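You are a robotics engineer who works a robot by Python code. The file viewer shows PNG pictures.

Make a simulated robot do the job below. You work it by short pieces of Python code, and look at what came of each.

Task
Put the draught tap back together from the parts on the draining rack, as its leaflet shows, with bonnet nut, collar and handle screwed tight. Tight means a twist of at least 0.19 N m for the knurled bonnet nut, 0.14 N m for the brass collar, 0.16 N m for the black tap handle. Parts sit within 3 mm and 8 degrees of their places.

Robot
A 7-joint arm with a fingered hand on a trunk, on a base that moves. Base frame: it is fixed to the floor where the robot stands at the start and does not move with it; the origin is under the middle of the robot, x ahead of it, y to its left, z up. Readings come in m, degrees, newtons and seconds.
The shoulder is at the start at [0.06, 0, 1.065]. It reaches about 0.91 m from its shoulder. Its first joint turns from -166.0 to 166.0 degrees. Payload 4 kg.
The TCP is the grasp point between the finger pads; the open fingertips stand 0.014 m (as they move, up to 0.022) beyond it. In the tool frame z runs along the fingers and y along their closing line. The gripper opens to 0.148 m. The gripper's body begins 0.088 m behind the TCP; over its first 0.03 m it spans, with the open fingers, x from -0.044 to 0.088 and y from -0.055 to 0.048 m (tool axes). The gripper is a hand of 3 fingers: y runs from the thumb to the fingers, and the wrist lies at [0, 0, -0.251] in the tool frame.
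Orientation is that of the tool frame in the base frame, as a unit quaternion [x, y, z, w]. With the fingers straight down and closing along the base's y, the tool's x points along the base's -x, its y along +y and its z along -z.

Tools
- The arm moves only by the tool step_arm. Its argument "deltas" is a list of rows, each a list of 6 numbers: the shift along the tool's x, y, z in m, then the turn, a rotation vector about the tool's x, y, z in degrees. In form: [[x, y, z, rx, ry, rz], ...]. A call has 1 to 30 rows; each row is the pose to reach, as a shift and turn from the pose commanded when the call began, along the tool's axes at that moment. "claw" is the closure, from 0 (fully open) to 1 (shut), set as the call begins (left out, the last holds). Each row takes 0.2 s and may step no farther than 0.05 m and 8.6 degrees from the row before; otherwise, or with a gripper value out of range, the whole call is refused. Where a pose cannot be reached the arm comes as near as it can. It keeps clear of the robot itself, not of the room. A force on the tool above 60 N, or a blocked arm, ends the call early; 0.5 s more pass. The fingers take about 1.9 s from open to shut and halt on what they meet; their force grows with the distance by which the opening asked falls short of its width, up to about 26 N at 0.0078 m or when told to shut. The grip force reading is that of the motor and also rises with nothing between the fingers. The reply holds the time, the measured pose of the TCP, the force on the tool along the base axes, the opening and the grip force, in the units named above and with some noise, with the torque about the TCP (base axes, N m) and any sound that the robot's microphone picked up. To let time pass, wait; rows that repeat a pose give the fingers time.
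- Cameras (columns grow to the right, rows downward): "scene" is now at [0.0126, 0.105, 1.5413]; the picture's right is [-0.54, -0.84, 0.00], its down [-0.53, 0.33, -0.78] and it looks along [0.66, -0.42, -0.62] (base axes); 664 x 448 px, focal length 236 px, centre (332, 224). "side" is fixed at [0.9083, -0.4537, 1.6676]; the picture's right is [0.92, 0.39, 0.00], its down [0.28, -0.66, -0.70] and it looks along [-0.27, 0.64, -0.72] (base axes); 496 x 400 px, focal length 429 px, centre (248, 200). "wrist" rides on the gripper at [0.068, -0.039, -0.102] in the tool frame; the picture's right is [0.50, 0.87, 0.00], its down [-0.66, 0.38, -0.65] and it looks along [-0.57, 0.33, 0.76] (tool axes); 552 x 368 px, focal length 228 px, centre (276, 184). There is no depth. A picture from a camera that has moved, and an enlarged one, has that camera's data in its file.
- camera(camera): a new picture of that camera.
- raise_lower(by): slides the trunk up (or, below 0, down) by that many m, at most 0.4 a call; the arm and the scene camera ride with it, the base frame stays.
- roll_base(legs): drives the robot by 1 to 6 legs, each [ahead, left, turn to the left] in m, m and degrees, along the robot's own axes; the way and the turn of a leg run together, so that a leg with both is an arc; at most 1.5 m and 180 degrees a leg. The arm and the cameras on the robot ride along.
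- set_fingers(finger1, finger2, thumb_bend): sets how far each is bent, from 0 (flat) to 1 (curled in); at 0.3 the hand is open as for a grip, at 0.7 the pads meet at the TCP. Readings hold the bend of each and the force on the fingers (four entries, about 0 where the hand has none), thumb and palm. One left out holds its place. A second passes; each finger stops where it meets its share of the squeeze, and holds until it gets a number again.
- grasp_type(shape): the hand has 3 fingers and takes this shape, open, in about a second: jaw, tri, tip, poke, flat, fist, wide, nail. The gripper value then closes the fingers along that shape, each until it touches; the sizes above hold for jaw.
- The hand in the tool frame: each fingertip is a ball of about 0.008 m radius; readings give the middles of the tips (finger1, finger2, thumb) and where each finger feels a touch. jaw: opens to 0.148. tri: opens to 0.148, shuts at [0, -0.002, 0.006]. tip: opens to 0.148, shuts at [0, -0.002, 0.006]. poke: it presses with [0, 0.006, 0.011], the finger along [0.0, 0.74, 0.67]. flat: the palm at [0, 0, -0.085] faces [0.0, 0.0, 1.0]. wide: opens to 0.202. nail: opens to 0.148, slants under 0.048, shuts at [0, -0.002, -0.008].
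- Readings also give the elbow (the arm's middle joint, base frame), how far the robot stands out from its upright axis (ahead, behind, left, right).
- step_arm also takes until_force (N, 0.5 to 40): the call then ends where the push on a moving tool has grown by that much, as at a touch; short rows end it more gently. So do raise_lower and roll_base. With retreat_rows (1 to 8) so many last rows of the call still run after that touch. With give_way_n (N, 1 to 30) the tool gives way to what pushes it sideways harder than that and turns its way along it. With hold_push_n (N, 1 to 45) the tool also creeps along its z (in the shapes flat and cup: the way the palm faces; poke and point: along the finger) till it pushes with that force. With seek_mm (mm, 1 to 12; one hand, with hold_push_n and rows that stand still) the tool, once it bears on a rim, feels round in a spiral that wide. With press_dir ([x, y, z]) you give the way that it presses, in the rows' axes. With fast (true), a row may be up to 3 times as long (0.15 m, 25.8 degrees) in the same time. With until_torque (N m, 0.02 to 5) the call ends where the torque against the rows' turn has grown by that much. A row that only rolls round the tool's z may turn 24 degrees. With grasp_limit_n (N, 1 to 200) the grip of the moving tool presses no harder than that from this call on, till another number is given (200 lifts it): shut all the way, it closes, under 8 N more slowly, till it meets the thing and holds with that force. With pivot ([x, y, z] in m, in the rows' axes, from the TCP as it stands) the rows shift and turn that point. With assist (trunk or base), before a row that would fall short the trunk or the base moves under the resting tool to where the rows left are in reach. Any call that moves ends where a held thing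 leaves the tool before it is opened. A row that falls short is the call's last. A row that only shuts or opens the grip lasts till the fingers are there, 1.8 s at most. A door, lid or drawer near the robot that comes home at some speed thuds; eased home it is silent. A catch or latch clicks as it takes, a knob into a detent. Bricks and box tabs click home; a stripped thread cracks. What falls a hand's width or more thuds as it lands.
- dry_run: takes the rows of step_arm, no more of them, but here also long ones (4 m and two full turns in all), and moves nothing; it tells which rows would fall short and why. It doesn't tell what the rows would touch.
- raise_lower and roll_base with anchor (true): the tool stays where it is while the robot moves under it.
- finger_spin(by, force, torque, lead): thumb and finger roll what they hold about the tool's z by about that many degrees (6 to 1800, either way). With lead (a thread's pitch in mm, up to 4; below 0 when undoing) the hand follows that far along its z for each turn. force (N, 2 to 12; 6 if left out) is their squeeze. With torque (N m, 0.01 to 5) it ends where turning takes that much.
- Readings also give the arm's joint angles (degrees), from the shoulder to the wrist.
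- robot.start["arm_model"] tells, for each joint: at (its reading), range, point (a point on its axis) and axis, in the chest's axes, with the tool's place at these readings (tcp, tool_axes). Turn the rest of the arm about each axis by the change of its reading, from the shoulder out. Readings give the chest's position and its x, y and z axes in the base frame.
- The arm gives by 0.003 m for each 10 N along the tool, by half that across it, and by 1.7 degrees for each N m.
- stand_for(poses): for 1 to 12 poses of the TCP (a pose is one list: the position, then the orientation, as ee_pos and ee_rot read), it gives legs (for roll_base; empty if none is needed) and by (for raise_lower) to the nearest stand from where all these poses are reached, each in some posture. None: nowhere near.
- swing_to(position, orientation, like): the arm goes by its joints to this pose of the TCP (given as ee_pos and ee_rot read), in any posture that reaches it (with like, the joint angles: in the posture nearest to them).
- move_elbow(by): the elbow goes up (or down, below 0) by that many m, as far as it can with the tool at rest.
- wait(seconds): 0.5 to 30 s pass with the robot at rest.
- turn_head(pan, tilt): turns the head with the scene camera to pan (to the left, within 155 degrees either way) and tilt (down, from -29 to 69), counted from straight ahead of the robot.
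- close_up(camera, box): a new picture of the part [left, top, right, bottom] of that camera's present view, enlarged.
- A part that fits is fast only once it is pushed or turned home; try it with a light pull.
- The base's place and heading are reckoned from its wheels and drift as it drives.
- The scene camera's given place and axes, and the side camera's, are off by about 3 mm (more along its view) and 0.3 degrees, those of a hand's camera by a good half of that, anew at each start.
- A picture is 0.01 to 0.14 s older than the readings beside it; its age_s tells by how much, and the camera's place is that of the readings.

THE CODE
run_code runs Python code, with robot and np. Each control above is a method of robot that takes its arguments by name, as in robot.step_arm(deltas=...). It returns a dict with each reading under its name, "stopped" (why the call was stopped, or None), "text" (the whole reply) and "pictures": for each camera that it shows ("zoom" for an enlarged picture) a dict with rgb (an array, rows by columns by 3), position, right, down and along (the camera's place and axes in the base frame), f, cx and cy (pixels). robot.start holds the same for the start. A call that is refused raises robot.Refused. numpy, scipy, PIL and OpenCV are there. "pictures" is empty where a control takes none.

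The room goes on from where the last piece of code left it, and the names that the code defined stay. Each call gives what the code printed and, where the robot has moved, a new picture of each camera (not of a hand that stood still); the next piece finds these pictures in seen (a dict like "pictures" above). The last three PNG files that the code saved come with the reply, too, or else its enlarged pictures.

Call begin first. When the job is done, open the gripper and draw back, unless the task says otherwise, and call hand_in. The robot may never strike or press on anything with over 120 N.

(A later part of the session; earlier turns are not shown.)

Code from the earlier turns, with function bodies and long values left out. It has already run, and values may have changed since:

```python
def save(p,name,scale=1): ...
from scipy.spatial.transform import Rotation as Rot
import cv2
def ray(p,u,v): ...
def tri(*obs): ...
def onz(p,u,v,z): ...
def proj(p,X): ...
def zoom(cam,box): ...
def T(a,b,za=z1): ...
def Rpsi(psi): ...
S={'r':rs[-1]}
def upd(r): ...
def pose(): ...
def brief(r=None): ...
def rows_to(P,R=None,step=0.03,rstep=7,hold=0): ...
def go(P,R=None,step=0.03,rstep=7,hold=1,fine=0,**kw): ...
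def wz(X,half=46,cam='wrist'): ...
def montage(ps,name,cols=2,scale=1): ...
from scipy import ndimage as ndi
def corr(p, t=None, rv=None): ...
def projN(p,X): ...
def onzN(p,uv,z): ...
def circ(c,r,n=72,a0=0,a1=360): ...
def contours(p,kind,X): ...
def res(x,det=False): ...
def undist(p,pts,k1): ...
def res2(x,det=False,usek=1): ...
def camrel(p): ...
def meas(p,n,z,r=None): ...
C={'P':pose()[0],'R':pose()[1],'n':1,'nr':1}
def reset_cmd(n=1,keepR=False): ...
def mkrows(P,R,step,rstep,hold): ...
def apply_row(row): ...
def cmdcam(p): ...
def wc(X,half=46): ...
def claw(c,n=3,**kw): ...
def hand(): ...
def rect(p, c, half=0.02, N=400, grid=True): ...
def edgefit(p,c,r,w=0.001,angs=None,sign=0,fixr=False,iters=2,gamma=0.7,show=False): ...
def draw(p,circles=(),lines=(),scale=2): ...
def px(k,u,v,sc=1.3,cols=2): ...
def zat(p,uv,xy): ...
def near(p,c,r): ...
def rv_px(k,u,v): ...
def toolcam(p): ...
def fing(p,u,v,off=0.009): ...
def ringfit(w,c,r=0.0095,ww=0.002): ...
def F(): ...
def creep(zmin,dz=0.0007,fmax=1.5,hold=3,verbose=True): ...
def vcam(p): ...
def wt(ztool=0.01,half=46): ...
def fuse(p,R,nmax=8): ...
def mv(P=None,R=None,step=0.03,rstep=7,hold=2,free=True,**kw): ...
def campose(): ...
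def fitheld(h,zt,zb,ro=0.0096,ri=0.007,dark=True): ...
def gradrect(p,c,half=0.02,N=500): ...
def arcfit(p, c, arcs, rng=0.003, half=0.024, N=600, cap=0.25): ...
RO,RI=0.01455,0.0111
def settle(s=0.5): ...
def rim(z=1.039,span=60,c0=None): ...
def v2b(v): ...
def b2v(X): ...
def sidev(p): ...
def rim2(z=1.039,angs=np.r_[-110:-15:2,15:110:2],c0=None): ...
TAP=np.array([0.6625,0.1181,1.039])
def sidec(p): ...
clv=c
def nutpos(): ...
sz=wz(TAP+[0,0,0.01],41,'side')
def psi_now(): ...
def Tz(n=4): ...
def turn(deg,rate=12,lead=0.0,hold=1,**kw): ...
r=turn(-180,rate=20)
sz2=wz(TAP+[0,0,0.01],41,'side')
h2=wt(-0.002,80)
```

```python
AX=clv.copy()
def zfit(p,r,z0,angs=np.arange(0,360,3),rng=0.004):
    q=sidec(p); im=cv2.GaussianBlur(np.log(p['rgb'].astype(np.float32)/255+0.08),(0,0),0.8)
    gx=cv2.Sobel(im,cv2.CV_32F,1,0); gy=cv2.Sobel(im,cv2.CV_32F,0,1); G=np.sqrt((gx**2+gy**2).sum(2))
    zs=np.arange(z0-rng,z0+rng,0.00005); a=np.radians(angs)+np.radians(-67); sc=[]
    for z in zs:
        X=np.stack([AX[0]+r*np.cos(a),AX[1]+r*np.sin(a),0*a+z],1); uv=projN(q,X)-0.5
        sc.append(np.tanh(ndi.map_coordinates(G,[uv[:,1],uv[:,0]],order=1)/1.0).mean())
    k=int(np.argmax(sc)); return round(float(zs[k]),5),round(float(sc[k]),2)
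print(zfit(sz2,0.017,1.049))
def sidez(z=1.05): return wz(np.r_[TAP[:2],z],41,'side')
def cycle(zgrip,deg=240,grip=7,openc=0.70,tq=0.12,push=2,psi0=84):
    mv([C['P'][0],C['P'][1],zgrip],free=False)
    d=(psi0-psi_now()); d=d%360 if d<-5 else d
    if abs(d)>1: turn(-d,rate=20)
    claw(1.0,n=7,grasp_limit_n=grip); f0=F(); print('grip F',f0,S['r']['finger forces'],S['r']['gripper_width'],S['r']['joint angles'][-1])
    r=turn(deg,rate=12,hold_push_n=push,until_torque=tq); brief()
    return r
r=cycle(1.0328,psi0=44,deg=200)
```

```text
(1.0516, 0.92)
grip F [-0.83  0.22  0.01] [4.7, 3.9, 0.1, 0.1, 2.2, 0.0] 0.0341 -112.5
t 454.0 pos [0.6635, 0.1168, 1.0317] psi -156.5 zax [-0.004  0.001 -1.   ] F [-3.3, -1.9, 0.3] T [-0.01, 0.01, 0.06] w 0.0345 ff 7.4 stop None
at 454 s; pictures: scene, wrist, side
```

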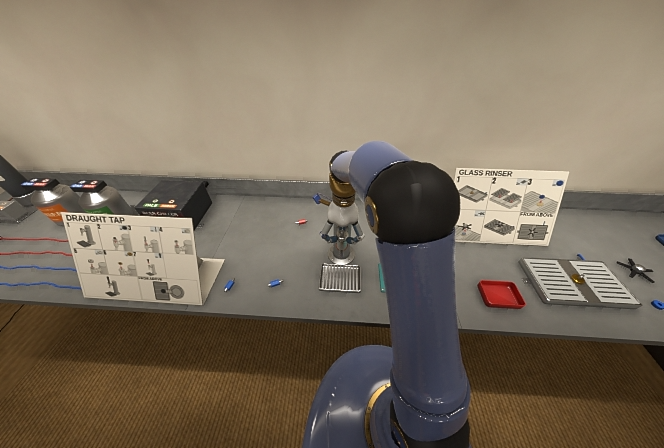

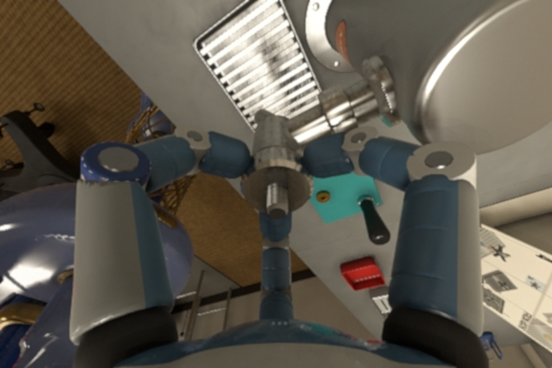

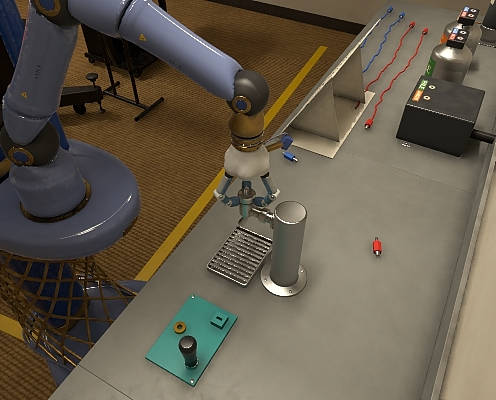

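```python
print(zfit(sidez(),0.017,1.050))
zt=[]
for k in range(3):
    claw(0.70,n=3)
    f=F()
    if k==0: mv(C['P']+[-0.0005,-0.0003,0],free=False)
    top=zfit(sidez(),0.017,1.049)[0]; print('top',top)
    r=cycle(top-0.0185,psi0=84,deg=240)
    if r['stopped']: break
print(zfit(sidez(),0.017,1.047)); save(sidez(),'b.png',2)
```

```text
(1.0507, 0.85)
top 1.0507
grip F [-0.75 -0.1   0.07] [4.1, 4.1, 0.0, 0.0, 2.9, 0.0] 0.0344 -149.1
t 466.8 pos [0.6626, 0.1175, 1.0289] psi -156.0 zax [-0.     0.002 -1.   ] F [0.4, -1.8, 1.1] T [0.01, 0.0, 0.02] w 0.0344 ff 5.2 stop None
top 1.04965
grip F [-0.32 -0.21  0.12] [3.9, 3.1, 0.1, 0.0, 2.3, 0.0] 0.0346 -148.4
t 478.8 pos [0.6615, 0.1174, 1.0297] psi -156.5 zax [-0.002  0.002 -1.   ] F [-0.1, -1.4, 2.0] T [-0.01, 0.01, 0.05] w 0.035 ff 5.1 stop None
top 1.04865
grip F [-0.5   0.16 -0.1 ] [4.8, 4.8, 0.1, 0.0, 3.5, 0.1] 0.0341 -148.2
t 490.9 pos [0.6632, 0.1184, 1.0267] psi -156.1 zax [-0.005  0.003 -1.   ] F [0.0, 0.6, 1.0] T [-0.03, -0.04, 0.06] w 0.0346 ff 6.6 stop None
(1.04755, 0.84)
at 491 s; pictures: scene, wrist, side, b.png
```

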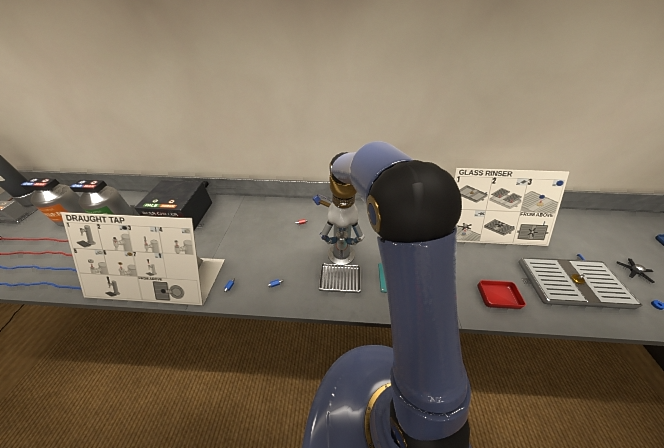

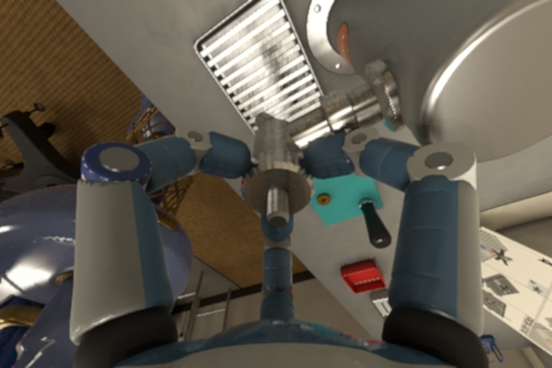

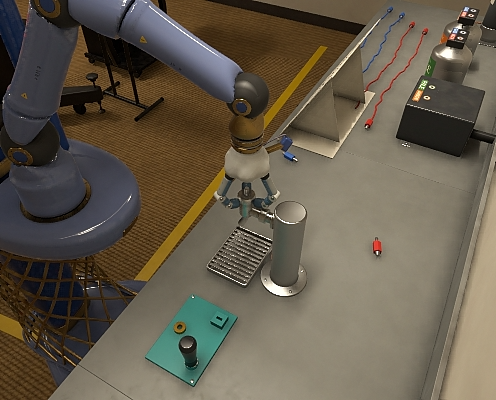

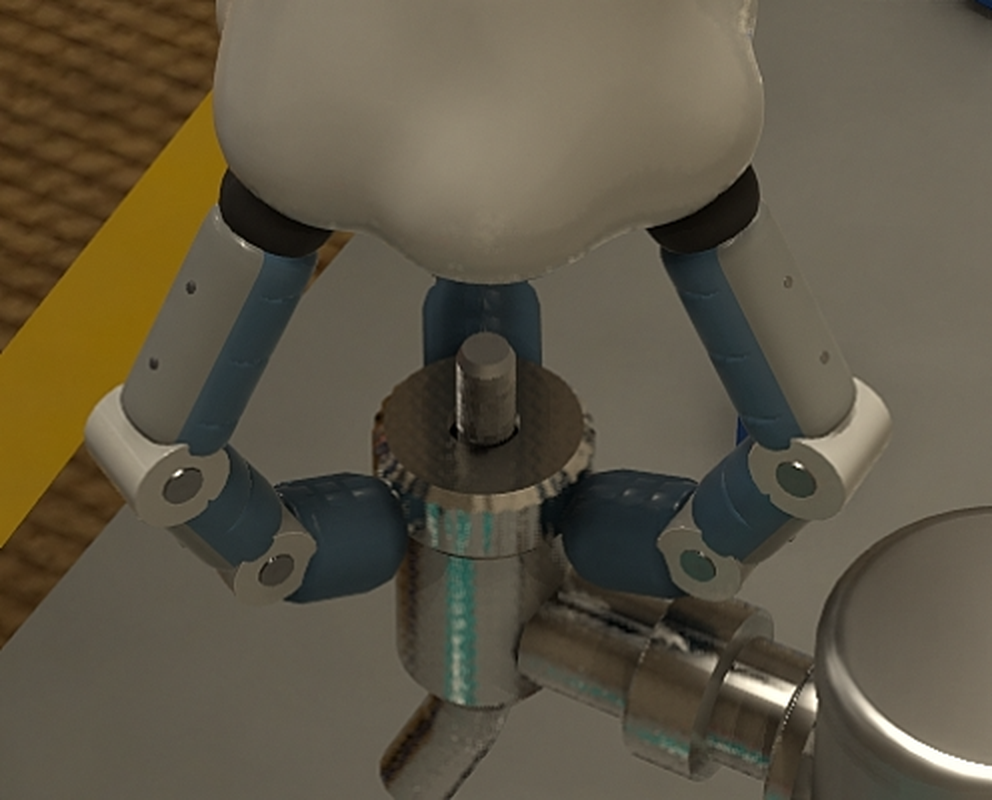

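```python
for k in range(5):
    claw(0.70,n=3)
    top=zfit(sidez(),0.017,1.046)[0]; print('top',top)
    r=cycle(top-0.0178,psi0=84,deg=240,push=1.5)
    if r['stopped']: break
print(zfit(sidez(),0.017,1.045)); save(sidez(),'b.png',2); print(r['text'])
```

```text
top 1.0476
grip F [-0.3   0.33  0.01] [3.5, 3.5, 0.0, 0.0, 2.8, 0.0] 0.0347 -147.8
t 502.6 pos [0.6623, 0.118, 1.0284] psi -156.1 zax [-0.002 -0.    -1.   ] F [-1.1, -2.0, 2.2] T [0.03, -0.03, 0.06] w 0.0345 ff 6.9 stop None
top 1.0466
grip F [-0.25 -0.28  0.41] [4.1, 2.9, 0.1, 0.0, 3.0, 0.0] 0.0345 -147.6
STOP: stopped in row 11: the torque grew by the amount asked; the commanded pose is now the measured one
t 512.8 pos [0.6623, 0.1187, 1.0264] psi -37.8 zax [ 0.001  0.002 -1.   ] F [1.5, 1.0, 1.2] T [-0.04, -0.01, 0.13] w 0.0339 ff 7.1 stop stopped in row 11: the torque grew by the amount asked; the commanded pose is now the measured one
(1.04615, 0.84)
time_s: 512.8
ee_pos: [0.6623, 0.1187, 1.0264]
ee_rot: [0.324, 0.946, 0.001, 0.0]
contact_force: [1.5, 1.0, 1.2]
ft_torque: [-0.04, -0.01, 0.13]
gripper_width: 0.0339
finger_force: 7.1
shape: nail
bend: [0.67, 0.66, 0.53]
finger forces: [3.8, 6.1, 0.1, 0.0, 6.6, 0.0]
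fingertips: [[0.02, 0.0128, -0.0094], [-0.0209, 0.0132, -0.0084], [-0.0007, -0.0248, -0.0089]]
touch: [[0.0155, 0.0085, -0.0084], [-0.0156, 0.0103, -0.0074], [0.0003, -0.0206, -0.0086]]
joint angles: [-3.9, 22.6, 11.1, 98.9, -4.9, 58.9, -35.7]
elbow: [0.3767, 0.0386, 1.412]
joints allow a turn about the tool's z of: [260.0, -180.0]
trunk travel left (down, up): [-0.55, 0.04]
robot x, y, heading: [0.1548, 0.0169, -0.2]
stands out: [0.582, 0.302, 0.329, 0.282]
chest position: [0.1561, 0.02, 1.1145]
chest axes: [[1.0, -0.0027, 0.0], [0.0027, 1.0, -0.0001], [0.0, 0.0001, 1.0]]
head pan, tilt: [-2.0, 45.0]
stopped in row 11: the torque grew by the amount asked; the commanded pose is now the measured one
at 513 s; pictures: scene, wrist, side, b.png
```

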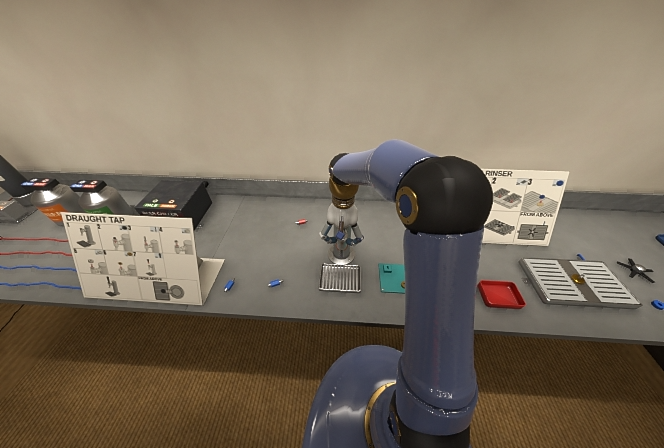

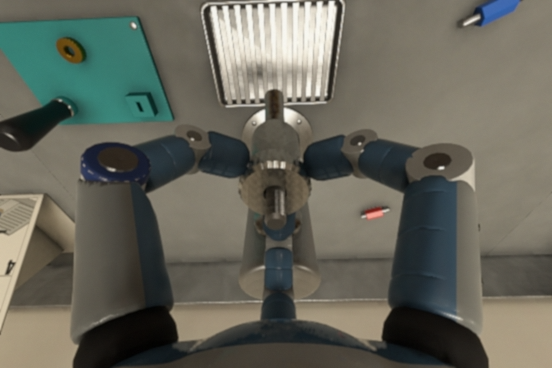

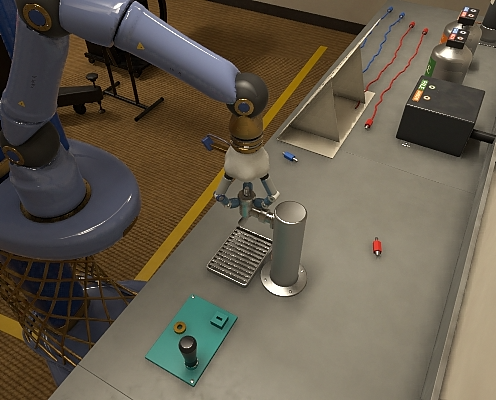

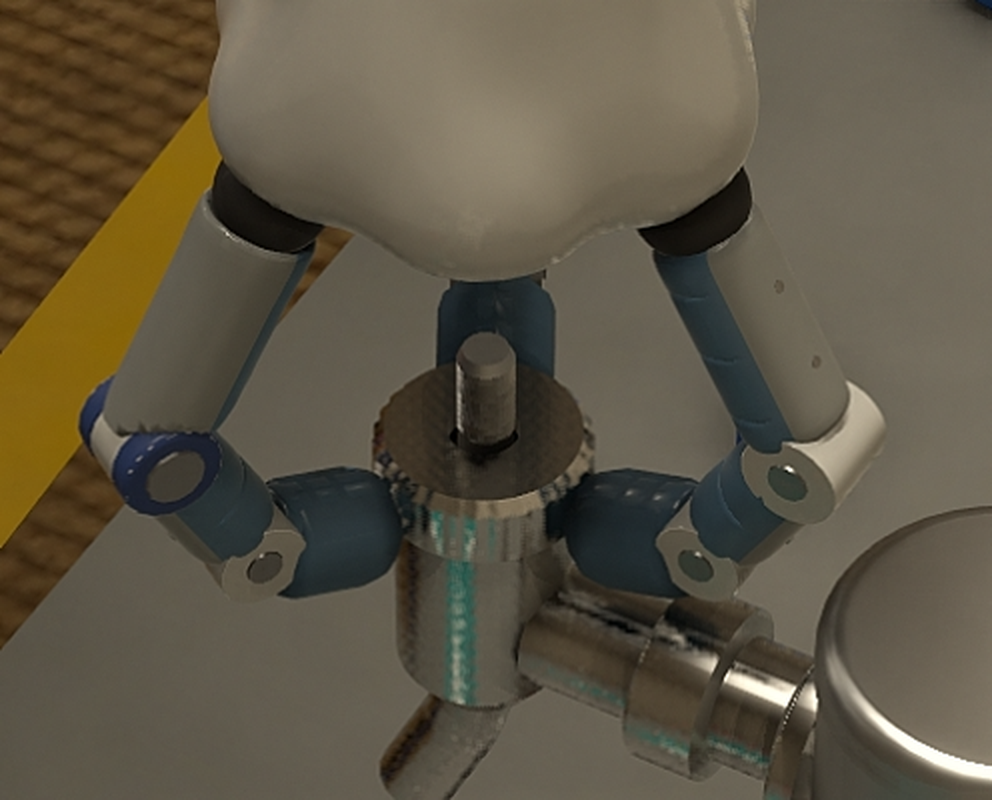

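```python
print('rim ref',zfit(sz,RO,1.039,angs=np.arange(-70,70,2)))
def Tz(n=5):
    v=[S['r']['ft_torque'][2]]
    for i in range(n-1):
        upd(robot.step_arm(deltas=[[0]*6])); v.append(S['r']['ft_torque'][2])
        if 'crack' in S['r']['text']: print(S['r']['text'])
    return float(np.mean(v))
def extra():
    t=S['r']['text'].split('\n'); i=[k for k,l in enumerate(t) if l.startswith('head pan')]
    ex=[l for l in t if any(w in l for w in ('sound','click','crack','thud','heard','micro'))]
    return ex
def tighten(target,step=2.0,maxdeg=60):
    tot=0; T=Tz(); print('start',round(T,3))
    while T<target and tot<maxdeg:
        r=turn(step,rate=step,hold=2); tot+=step; ex=extra(); T=Tz()
        print('deg',tot,'T %.3f'%T,'F',F(),S['r']['finger forces'],'psi %.1f'%psi_now(),ex)
        if r['stopped'] or ex: break
    return T
claw(1.0,n=5,grasp_limit_n=14); hand(); brief()
T=tighten(0.26,step=2.0,maxdeg=30)
h=wt(-0.008,80); save(h,'a.png',1.5)
```

```text
rim ref (1.0388, 0.87)
shape nail w 0.0331 ff 14.0 bend [0.68, 0.67, 0.54] forces [8.9, 12.5, 0.1, 0.0, 11.6, 0.0] tips [[0.0185, 0.0121, -0.0087], [-0.0203, 0.0122, -0.0091], [-0.0007, -0.0248, -0.0089]]
t 513.8 pos [0.6624, 0.1188, 1.0262] psi -37.7 zax [ 0.003  0.001 -1.   ] F [1.07, 0.88, 0.54] T [-0.07, 0.03, 0.09] w 0.0331 ff 14.0 stop None
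start 0.122
deg 2.0 T 0.178 F [ 3.91 -0.07 -0.08] [7.7, 13.2, 0.1, 0.0, 13.8, 0.0] psi -39.6 []
deg 4.0 T 0.222 F [ 4.02  1.2  -0.06] [8.0, 13.0, 0.1, 0.1, 12.7, 0.0] psi -41.8 []
deg 6.0 T 0.206 F [ 3.86 -0.59  0.8 ] [7.9, 13.1, 0.0, 0.0, 13.5, 0.1] psi -43.4 []
deg 8.0 T 0.254 F [4.32 0.51 0.77] [7.9, 13.8, 0.0, 0.0, 13.2, 0.1] psi -45.6 []
deg 10.0 T 0.274 F [4.79 0.49 0.52] [8.0, 14.0, 0.0, 0.0, 12.6, 0.0] psi -47.6 []
at 525 s; pictures: scene, wrist, side, a.png
```

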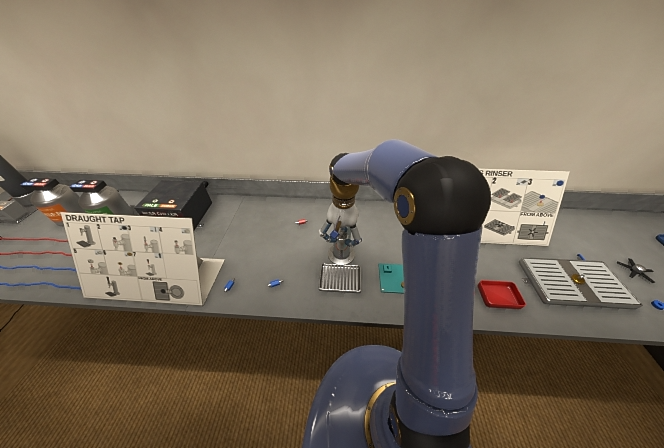

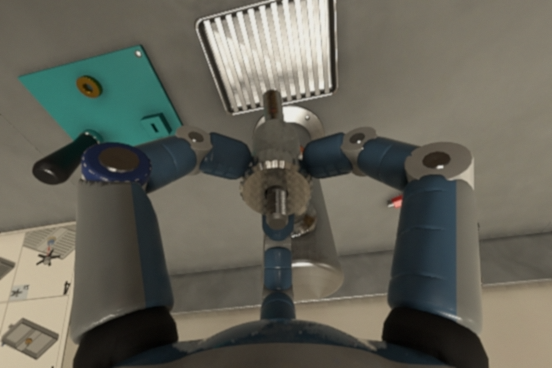

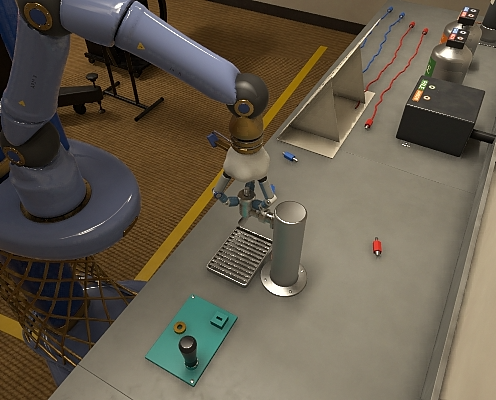

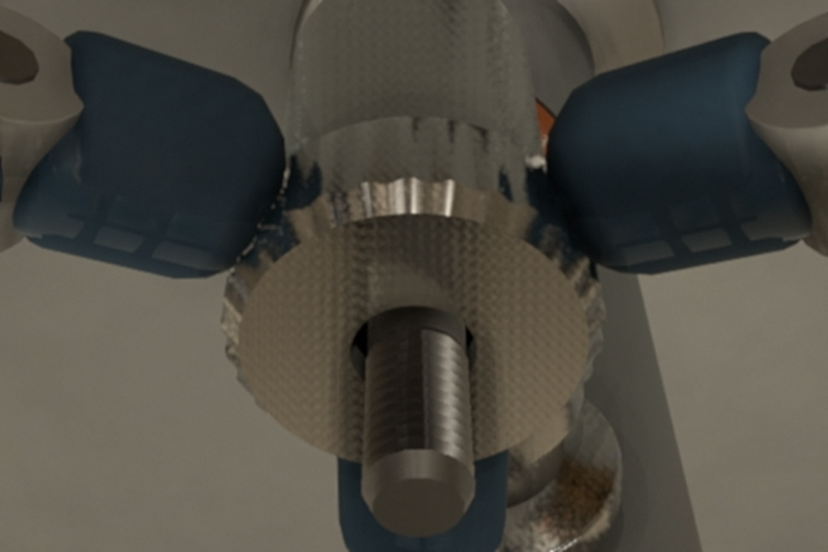

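```python
print(Tz(10))
T=tighten(0.295,step=2.0,maxdeg=6); print('final',Tz(10))
turn(-5,rate=2.5); print('unloaded',Tz(4))
claw(0.70,n=4); print('zero',Tz(10)); hand()
print(zfit(sidez(),0.017,1.046))
mv([0.6628,0.118,1.08],step=0.01,free=False); claw(0.4)
mv([0.6628,0.118,1.105],Rpsi(-36)); settle()
w=wc(TAP+[0,0,0.012]); save(w,'a.png',2); sz=sidez(); save(sz,'b.png',2)
```

```text
0.271
start 0.266
deg 2.0 T 0.290 F [3.08 0.35 0.75] [8.5, 13.5, 0.0, 0.0, 13.5, 0.1] psi -49.5 []
deg 4.0 T 0.296 F [4.92 0.98 0.65] [8.4, 14.4, 0.0, 0.1, 11.9, 0.0] psi -51.3 []
final 0.29899999999999993
unloaded 0.1375
zero -0.008
shape nail w 0.0429 ff 0.0 bend [0.62, 0.62, 0.51] forces [0.0, 0.0, 0.0, 0.0, 0.0, 0.0] tips [[0.0263, 0.0152, -0.0084], [-0.0259, 0.0145, -0.0075], [-0.0006, -0.0306, -0.0083]]
(1.04625, 0.88)
at 547 s; pictures: scene, wrist, side, a.png, b.png
```

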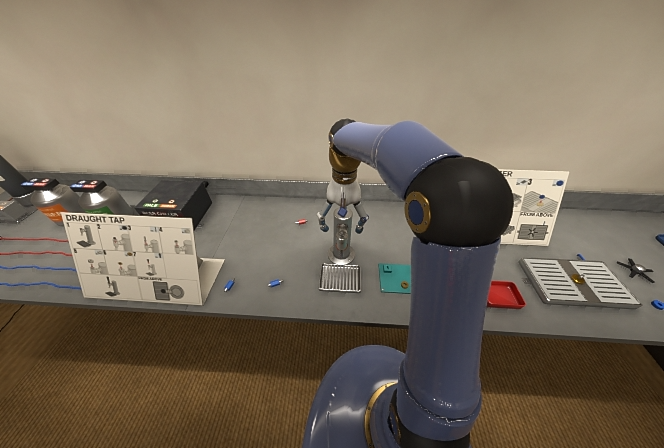

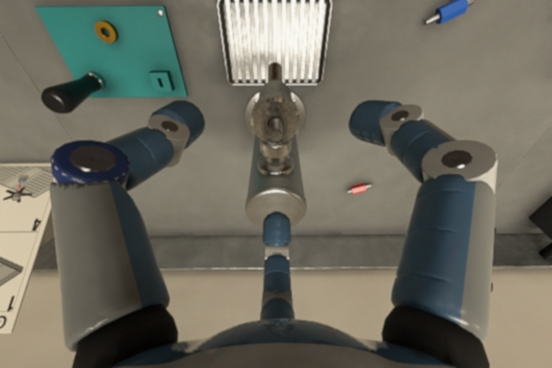

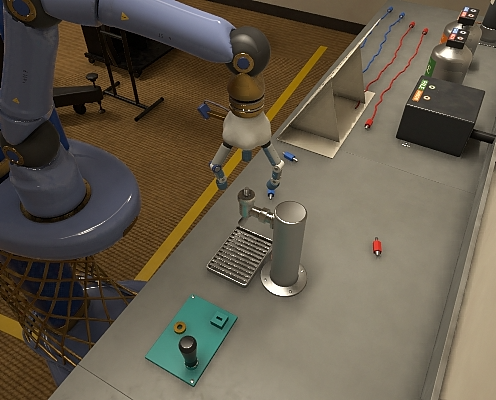

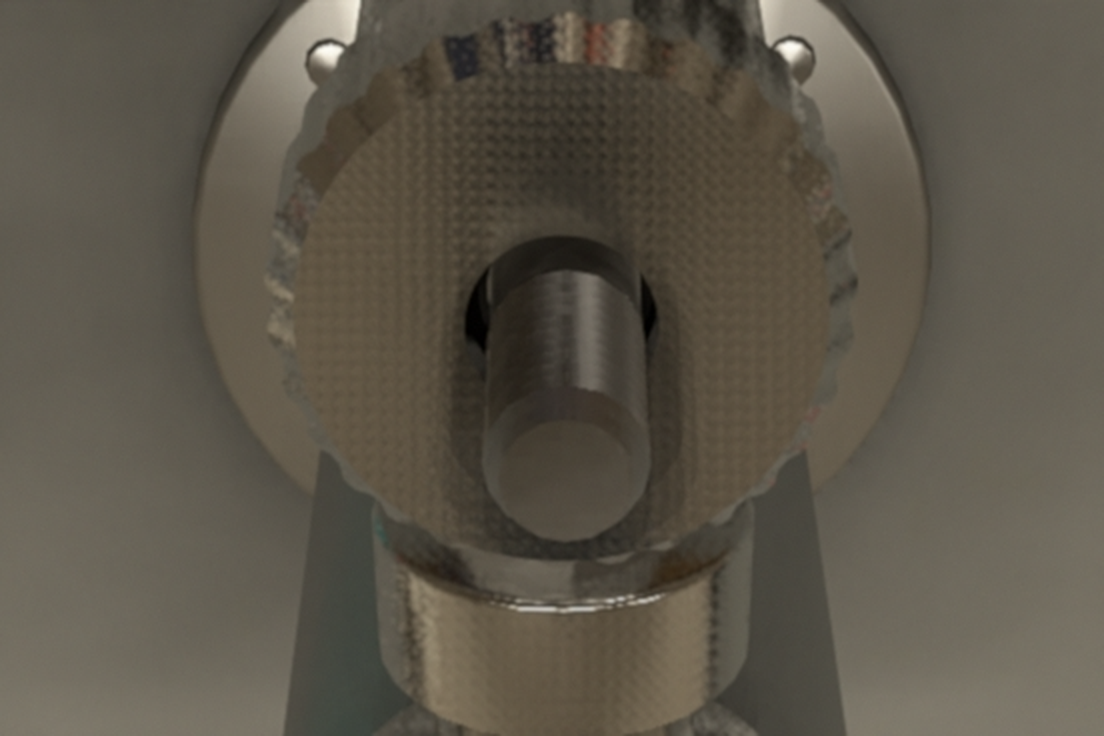

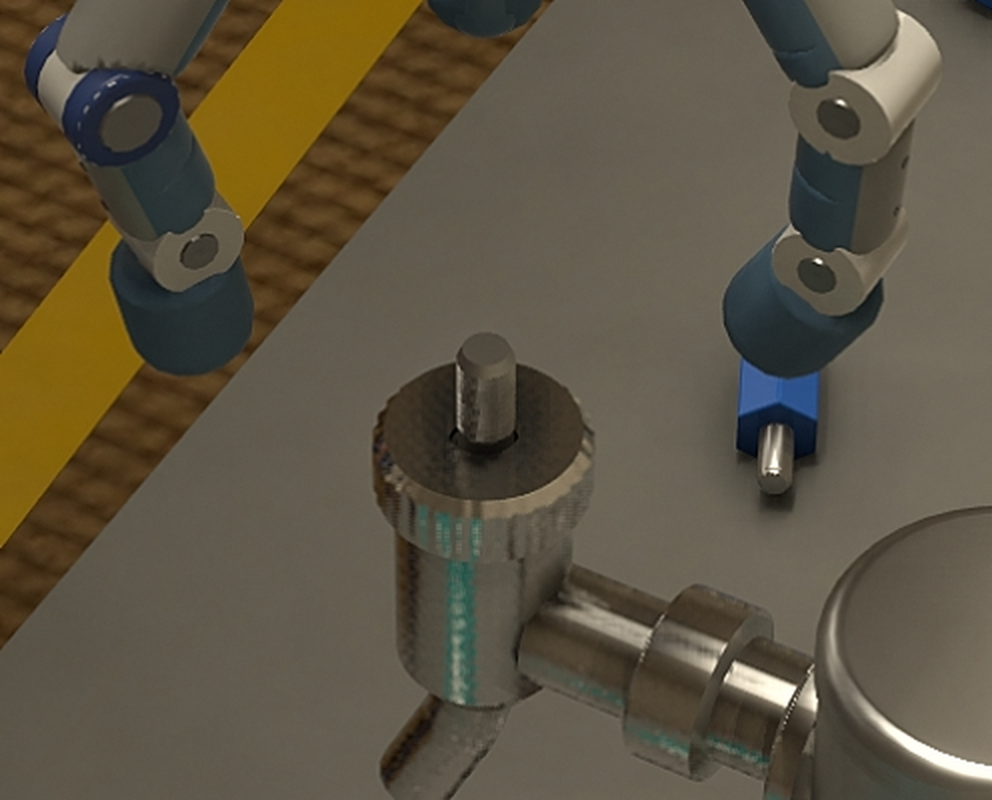

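```python
CO=np.array([0.6065,-0.1083,0.8359])
claw(0.765); hand()
mv([0.62,0.03,1.11],Rpsi(-36))
mv([CO[0],CO[1],1.0],Rpsi(-36))
mv([CO[0],CO[1],0.90],Rpsi(-36),step=0.02); settle()
arcs=[(0.0058,0,np.arange(0,360,4)),(0.0122,0,np.arange(0,360,4))]
w=wc(CO,60); c,sc=arcfit(w,CO,arcs); print(c,sc,C['P'])
mv([c[0],c[1],0.848],Rpsi(-36),step=0.01,until_force=2); settle(); brief()
w=wc(CO,60); c,sc=arcfit(w,c,arcs); print(c,sc,C['P'])
save({'rgb':draw(w,[(c,0.0058,(255,0,0)),(c,0.0122,(0,255,0)),(c-[0,0,0.0076],0.0125,(0,0,255))])},'a.png')
mv([c[0],c[1],0.833],step=0.003,until_force=2); brief()
creep(0.8255,dz=0.001,fmax=1.8,hold=2)
print(S['r'].get('touch'))
h=wt(-0.004,70); save(h,'b.png',1.5)
```

```text
shape nail w 0.0339 ff 0.1 bend [0.66, 0.66, 0.53] forces [0.1, 0.0, 0.0, 0.0, 0.0, 0.0] tips [[0.0217, 0.011, -0.0083], [-0.0212, 0.0119, -0.0086], [0.0007, -0.0257, -0.0085]]
[ 0.6076 -0.1097  0.8359] 0.9209871170176609 [ 0.6067 -0.1078  0.9   ]
t 557.7 pos [0.6073, -0.1095, 0.8477] psi -36.4 zax [ 0.001  0.004 -1.   ] F [-0.15, -0.03, 0.17] T [0.0, 0.0, 0.03] w 0.0341 ff 0.0 stop None
[ 0.6087 -0.1077  0.8359] 0.8028927680339183 [ 0.6076 -0.1097  0.8479]
t 559.4 pos [0.608, -0.1068, 0.833] psi -36.4 zax [ 0.001  0.004 -1.   ] F [0.22, -0.35, -0.05] T [0.02, 0.0, 0.02] w 0.0341 ff 0.0 stop None
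z 0.8320 [0.6081, -0.1068, 0.8325] [ 0.45 -0.11  0.03] [0.1, 0.0, 0.0, 0.1, 0.1, 0.1] 0.0341
z 0.8310 [0.6082, -0.1076, 0.8309] [-0.08 -0.38 -0.04] [0.1, 0.0, 0.1, 0.1, 0.0, 0.0] 0.0341
z 0.8300 [0.6091, -0.1071, 0.8284] [ 0.31  0.09 -0.54] [0.0, 0.0, 0.0, 0.0, 0.0, 0.0] 0.0341
z 0.8290 [0.6086, -0.1074, 0.8273] [-0.08  0.46  0.08] [0.0, 0.0, 0.0, 0.0, 0.0, 0.0] 0.0341
z 0.8280 [0.6085, -0.1075, 0.8268] [-0.46 -0.09  2.03] [0.7, 0.0, 0.0, 0.0, 1.4, 0.0] 0.0345
[[0.0183, 0.0093, 0.0002], None, [0.0001, -0.0239, -0.0004]]
at 563 s; pictures: scene, wrist, side, a.png, b.png
```

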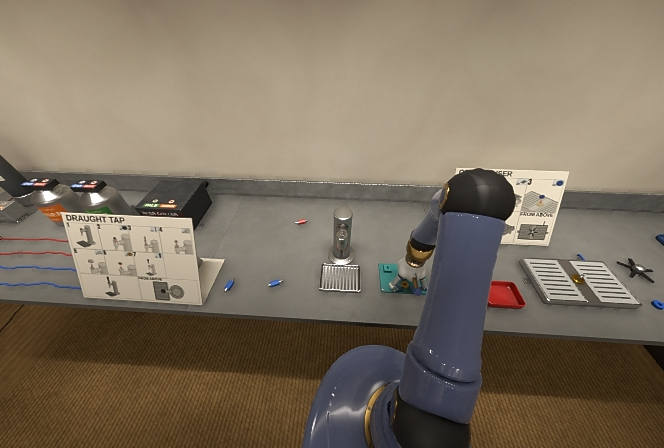

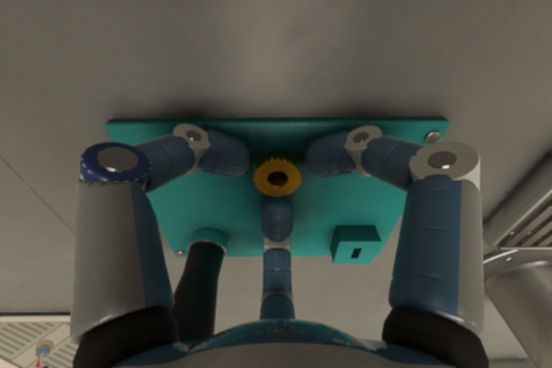

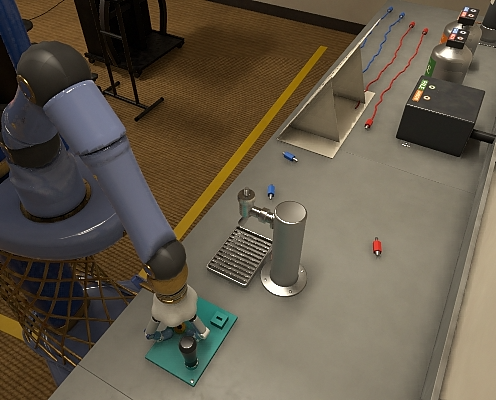

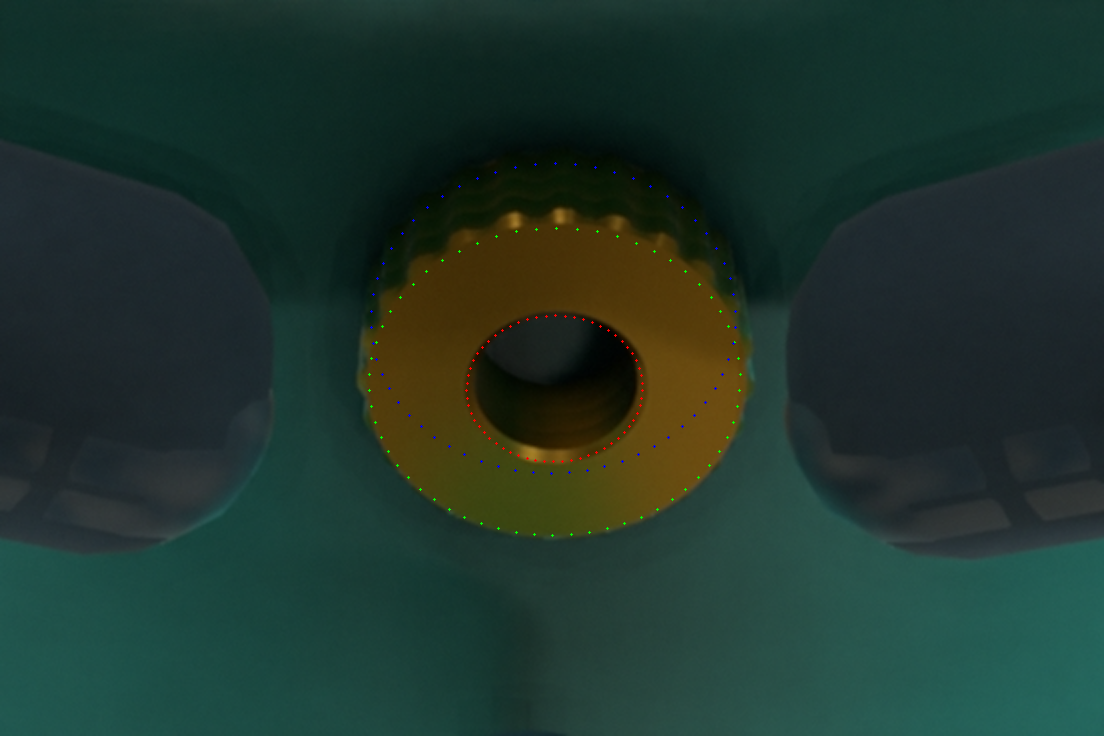

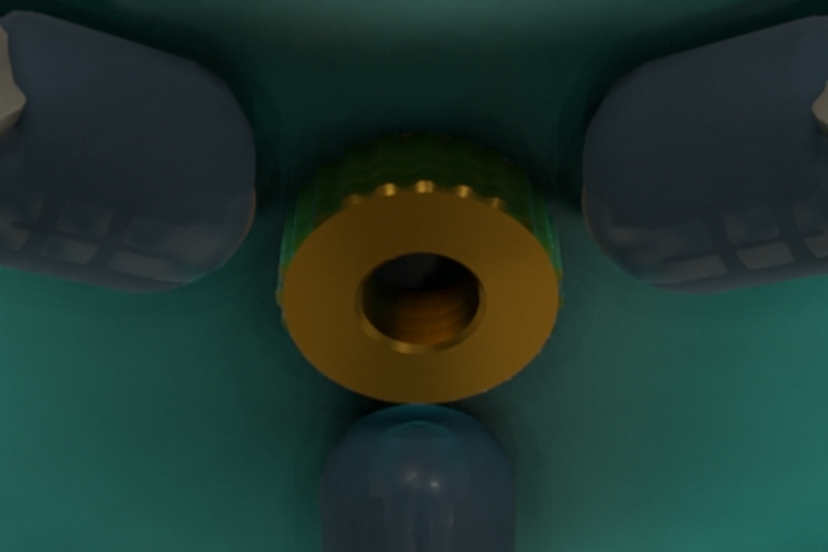

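```python
r=claw(1.0,n=8,grasp_limit_n=5,hold_push_n=3); hand(); brief(); print(r.get('touch'))
C['P'][2]=pose()[0][2]-0.0009; C['n']=2
def colpos(zt=0.0098):
    hh=wt(-0.005,60); c,sc=arcfit(hh,[0,0,zt],[(0.0058,0,np.arange(0,360,4)),(0.0124,0,np.r_[-25:25:3,95:160:3,200:265:3])],rng=0.004,half=0.022); return hh,c*1000,sc
h1=colpos(); print(h1[1:])
mv(C['P']+[0,0,0.009],step=0.003); hand(); brief(); print(S['r'].get('touch'))
h2=colpos(); print(h2[1:])
upd(robot.wait(seconds=4)); mv(C['P']+[0,0,0.008],step=0.008); hand(); print(S['r'].get('touch'))
h3=colpos(); print(h3[1:])
montage([h1[0],h2[0],h3[0]],'a.png',2,1.3)
```

```text
shape nail w 0.0233 ff 4.9 bend [0.7, 0.71, 0.57] forces [5.1, 3.8, 0.1, 0.0, 5.2, 0.0] tips [[0.0158, 0.0099, -0.0093], [-0.0147, 0.0089, -0.009], [0.0, -0.0192, -0.0088]]
t 564.7 pos [0.6095, -0.1072, 0.827] psi -36.4 zax [ 0.001  0.004 -1.   ] F [-0.2, -0.34, 2.53] T [-0.01, 0.02, 0.03] w 0.0233 ff 4.9 stop None
[[0.0128, 0.0053, -0.0068], [-0.0113, 0.0061, -0.0068], [0.0014, -0.0156, -0.0057]]
(array([-0.2933,  0.44  ,  9.8   ]), np.float64(0.9178815461621296))
shape nail w 0.0231 ff 5.1 bend [0.7, 0.71, 0.57] forces [3.8, 2.7, 0.0, 0.0, 3.5, 0.0] tips [[0.0169, 0.0105, -0.0095], [-0.0147, 0.0089, -0.009], [0.0, -0.0192, -0.0088]]
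t 565.8 pos [0.6073, -0.1092, 0.835] psi -36.4 zax [ 0.001  0.004 -1.   ] F [0.2, 0.55, -0.41] T [-0.01, -0.01, -0.01] w 0.0231 ff 5.1 stop None
[[0.0118, 0.0045, -0.0094], [-0.0106, 0.0066, -0.0087], [0.0009, -0.0128, -0.0088]]
(array([-0.5133,  0.2933,  9.8   ]), np.float64(0.9044494609563161))
shape nail w 0.0227 ff 5.3 bend [0.7, 0.7, 0.57] forces [3.6, 2.6, 0.1, 0.0, 4.0, 0.1] tips [[0.0169, 0.0086, -0.0088], [-0.0166, 0.009, -0.0097], [0.0, -0.0192, -0.0088]]
[[0.0122, 0.0046, -0.0087], [-0.01, 0.0047, -0.009], [-0.0001, -0.0128, -0.0098]]
(array([-0.5867,  0.22  ,  9.8   ]), np.float64(0.9103934618130048))
at 571 s; pictures: scene, wrist, side, a.png
```

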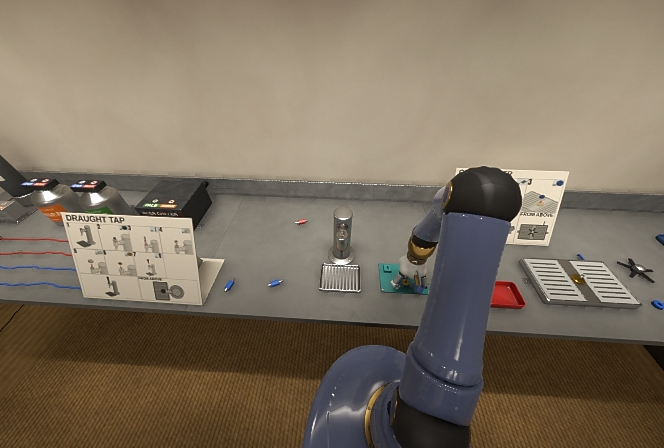

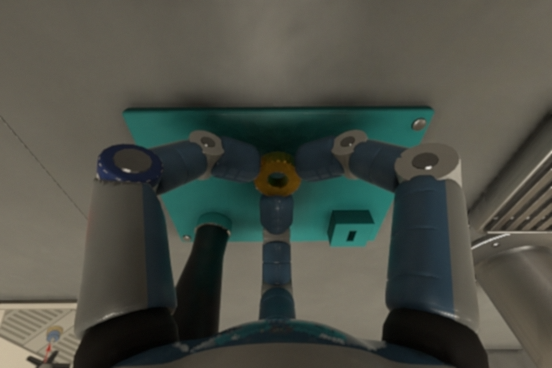

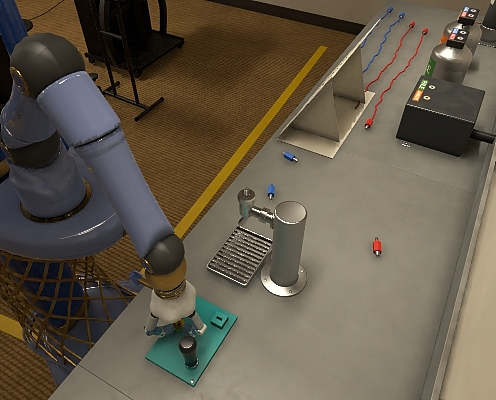

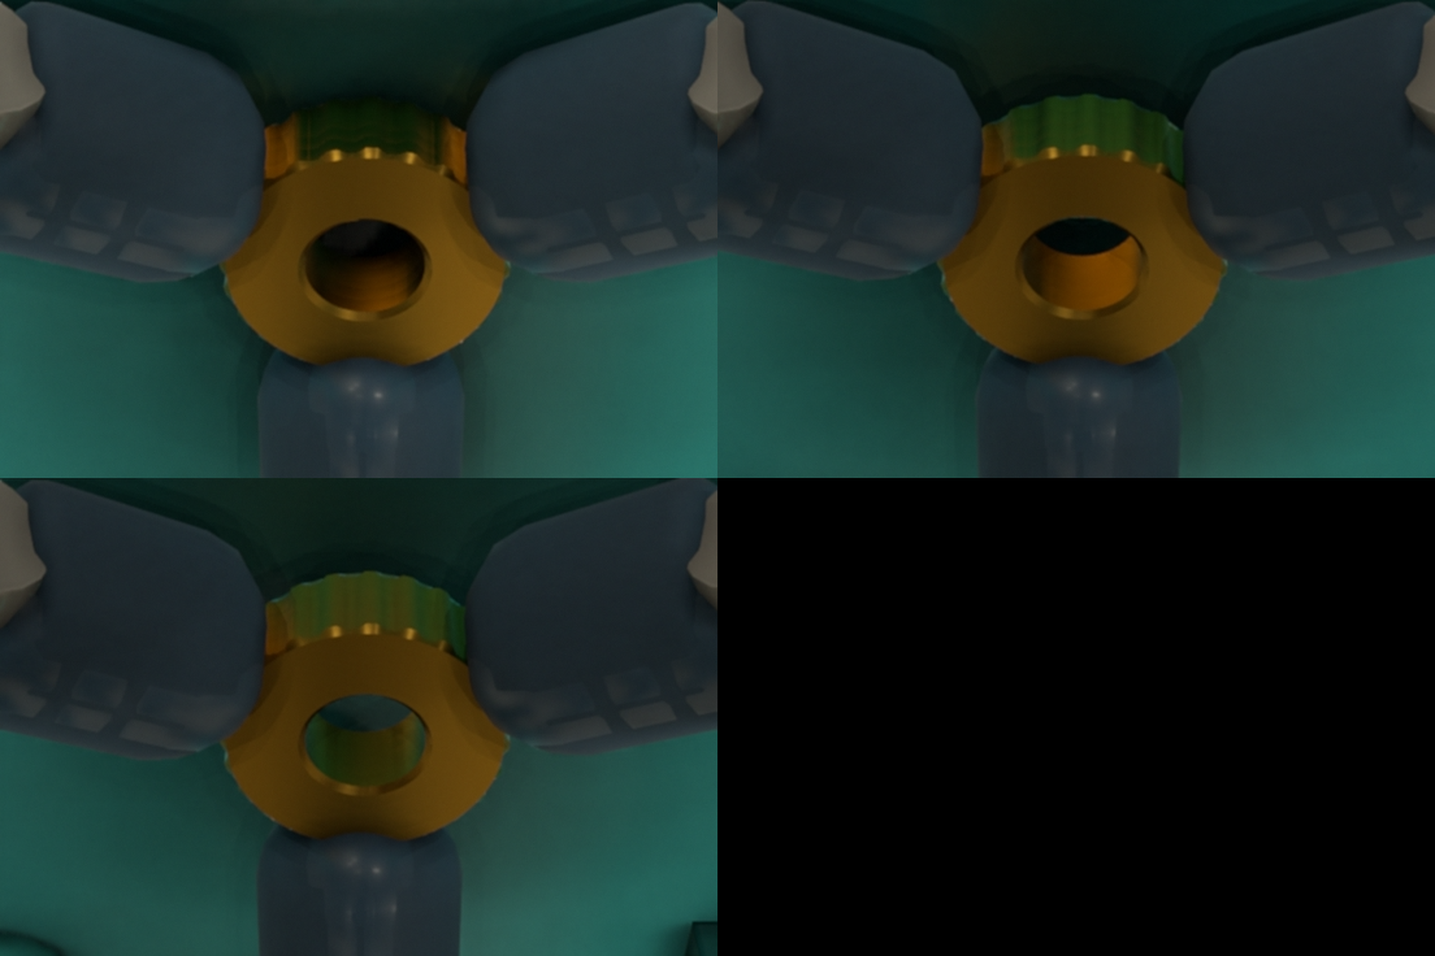

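```python
mv([0.607,-0.105,0.96],step=0.01); print(colpos()[1:])
mv([0.64,-0.04,1.10],Rpsi(-36),step=0.012,rstep=4); print(colpos()[1:])
mv([0.6632,0.118,1.10],Rpsi(-36),step=0.012); settle(); hand()
mv([0.6632,0.118,1.08],Rpsi(-36),step=0.005); settle()
hh,cn,sc=colpos(); print(cn,sc)
h=wt(0.006); sz=sidez(1.065)
save(h,'a.png',2); save(sz,'b.png',2)
```

```text
(array([-0.5867,  0.22  ,  9.8   ]), np.float64(0.846561858246091))
(array([-0.5867,  0.1467,  9.8   ]), np.float64(0.8763579563827475))
shape nail w 0.0227 ff 5.1 bend [0.7, 0.7, 0.57] forces [3.7, 2.5, 0.0, 0.0, 3.7, 0.1] tips [[0.0169, 0.0086, -0.0088], [-0.0157, 0.008, -0.0092], [0.0, -0.0192, -0.0088]]
[-0.5133 -0.0733  9.8   ] 0.8644318146344411
at 583 s; pictures: scene, wrist, side, a.png, b.png
```

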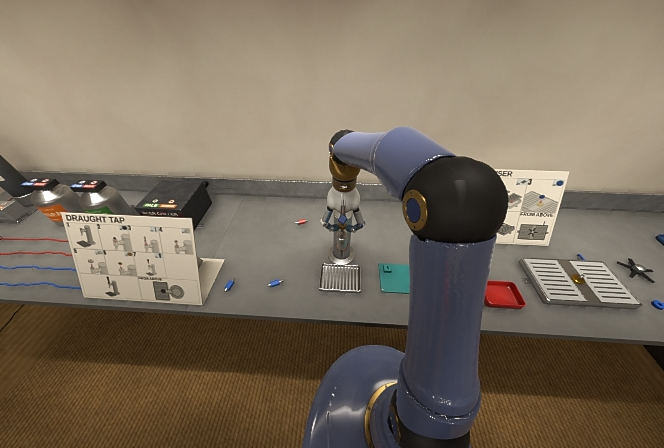

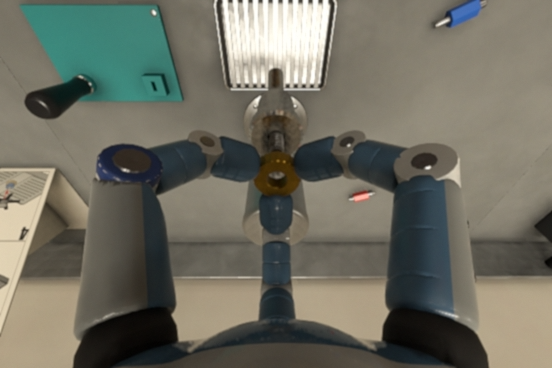

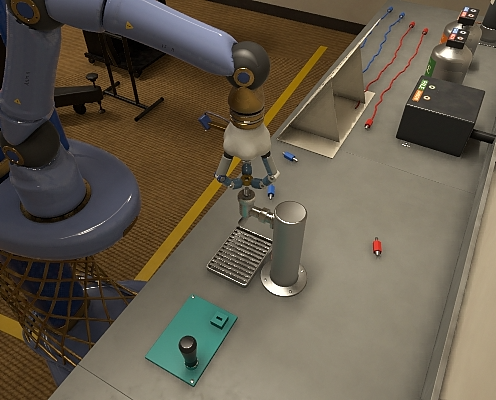

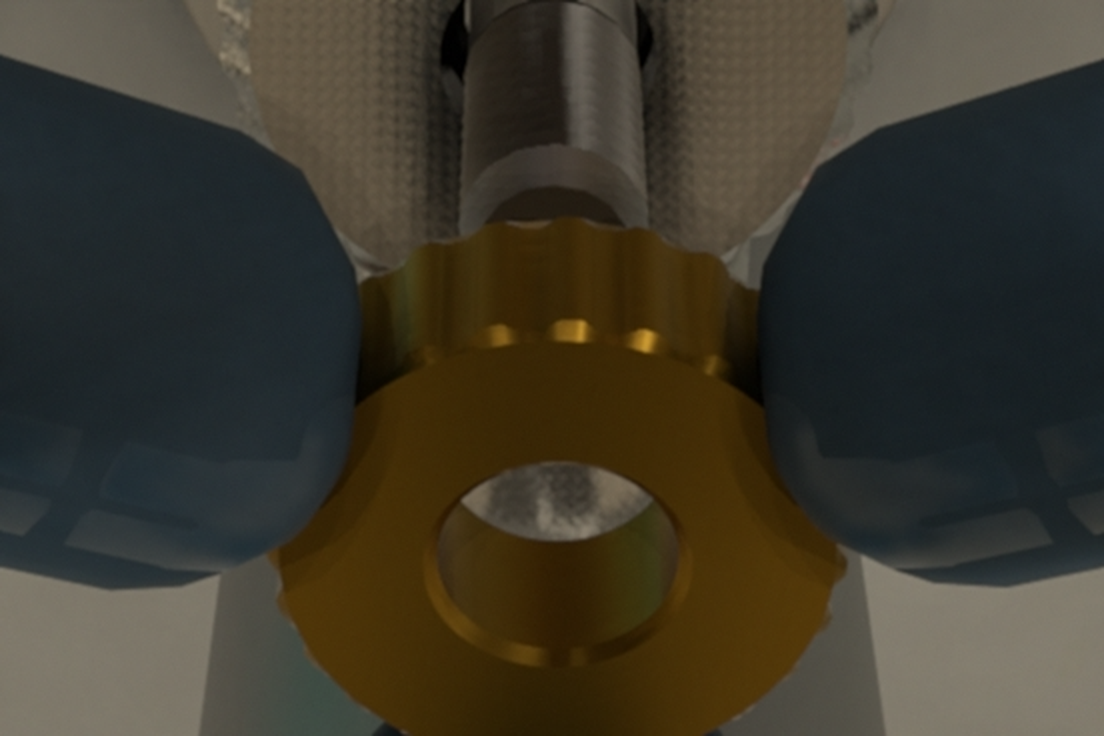

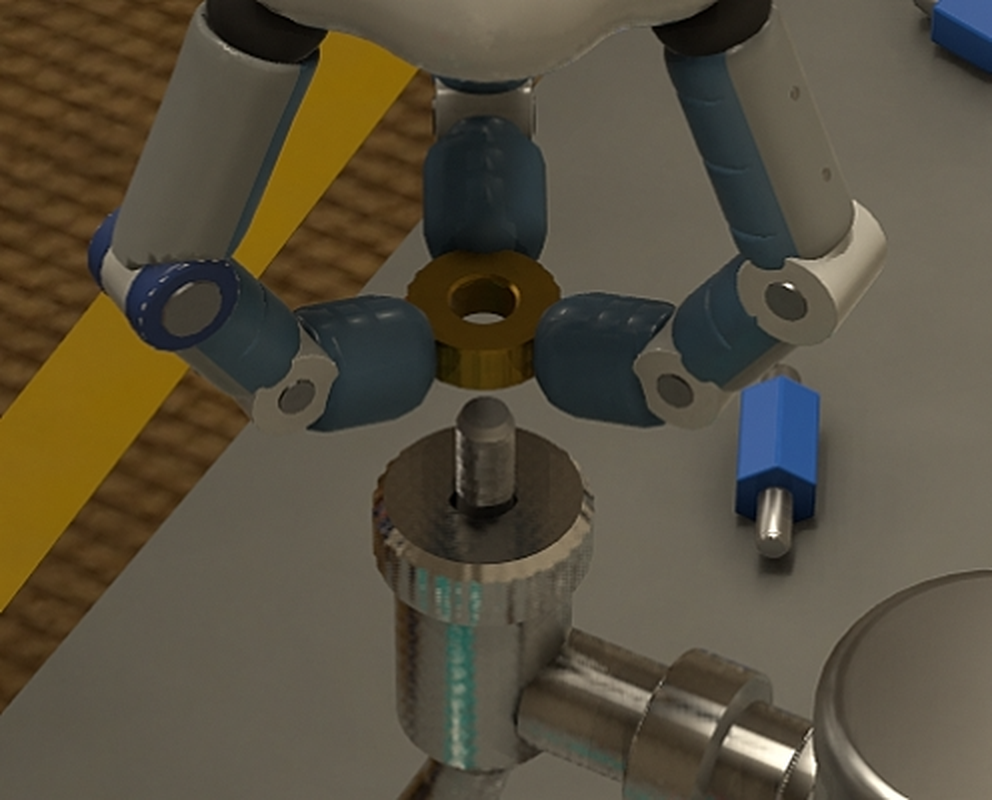

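```python
mv(C['P']+[0.0003,-0.0001,1.065-C['P'][2]],step=0.003,free=False); settle()
h=wt(0.0); sz=sidez(1.065)
montage([h,sz],'a.png',2,1.5)
```

```text
at 585 s; pictures: scene, wrist, side, a.png
```

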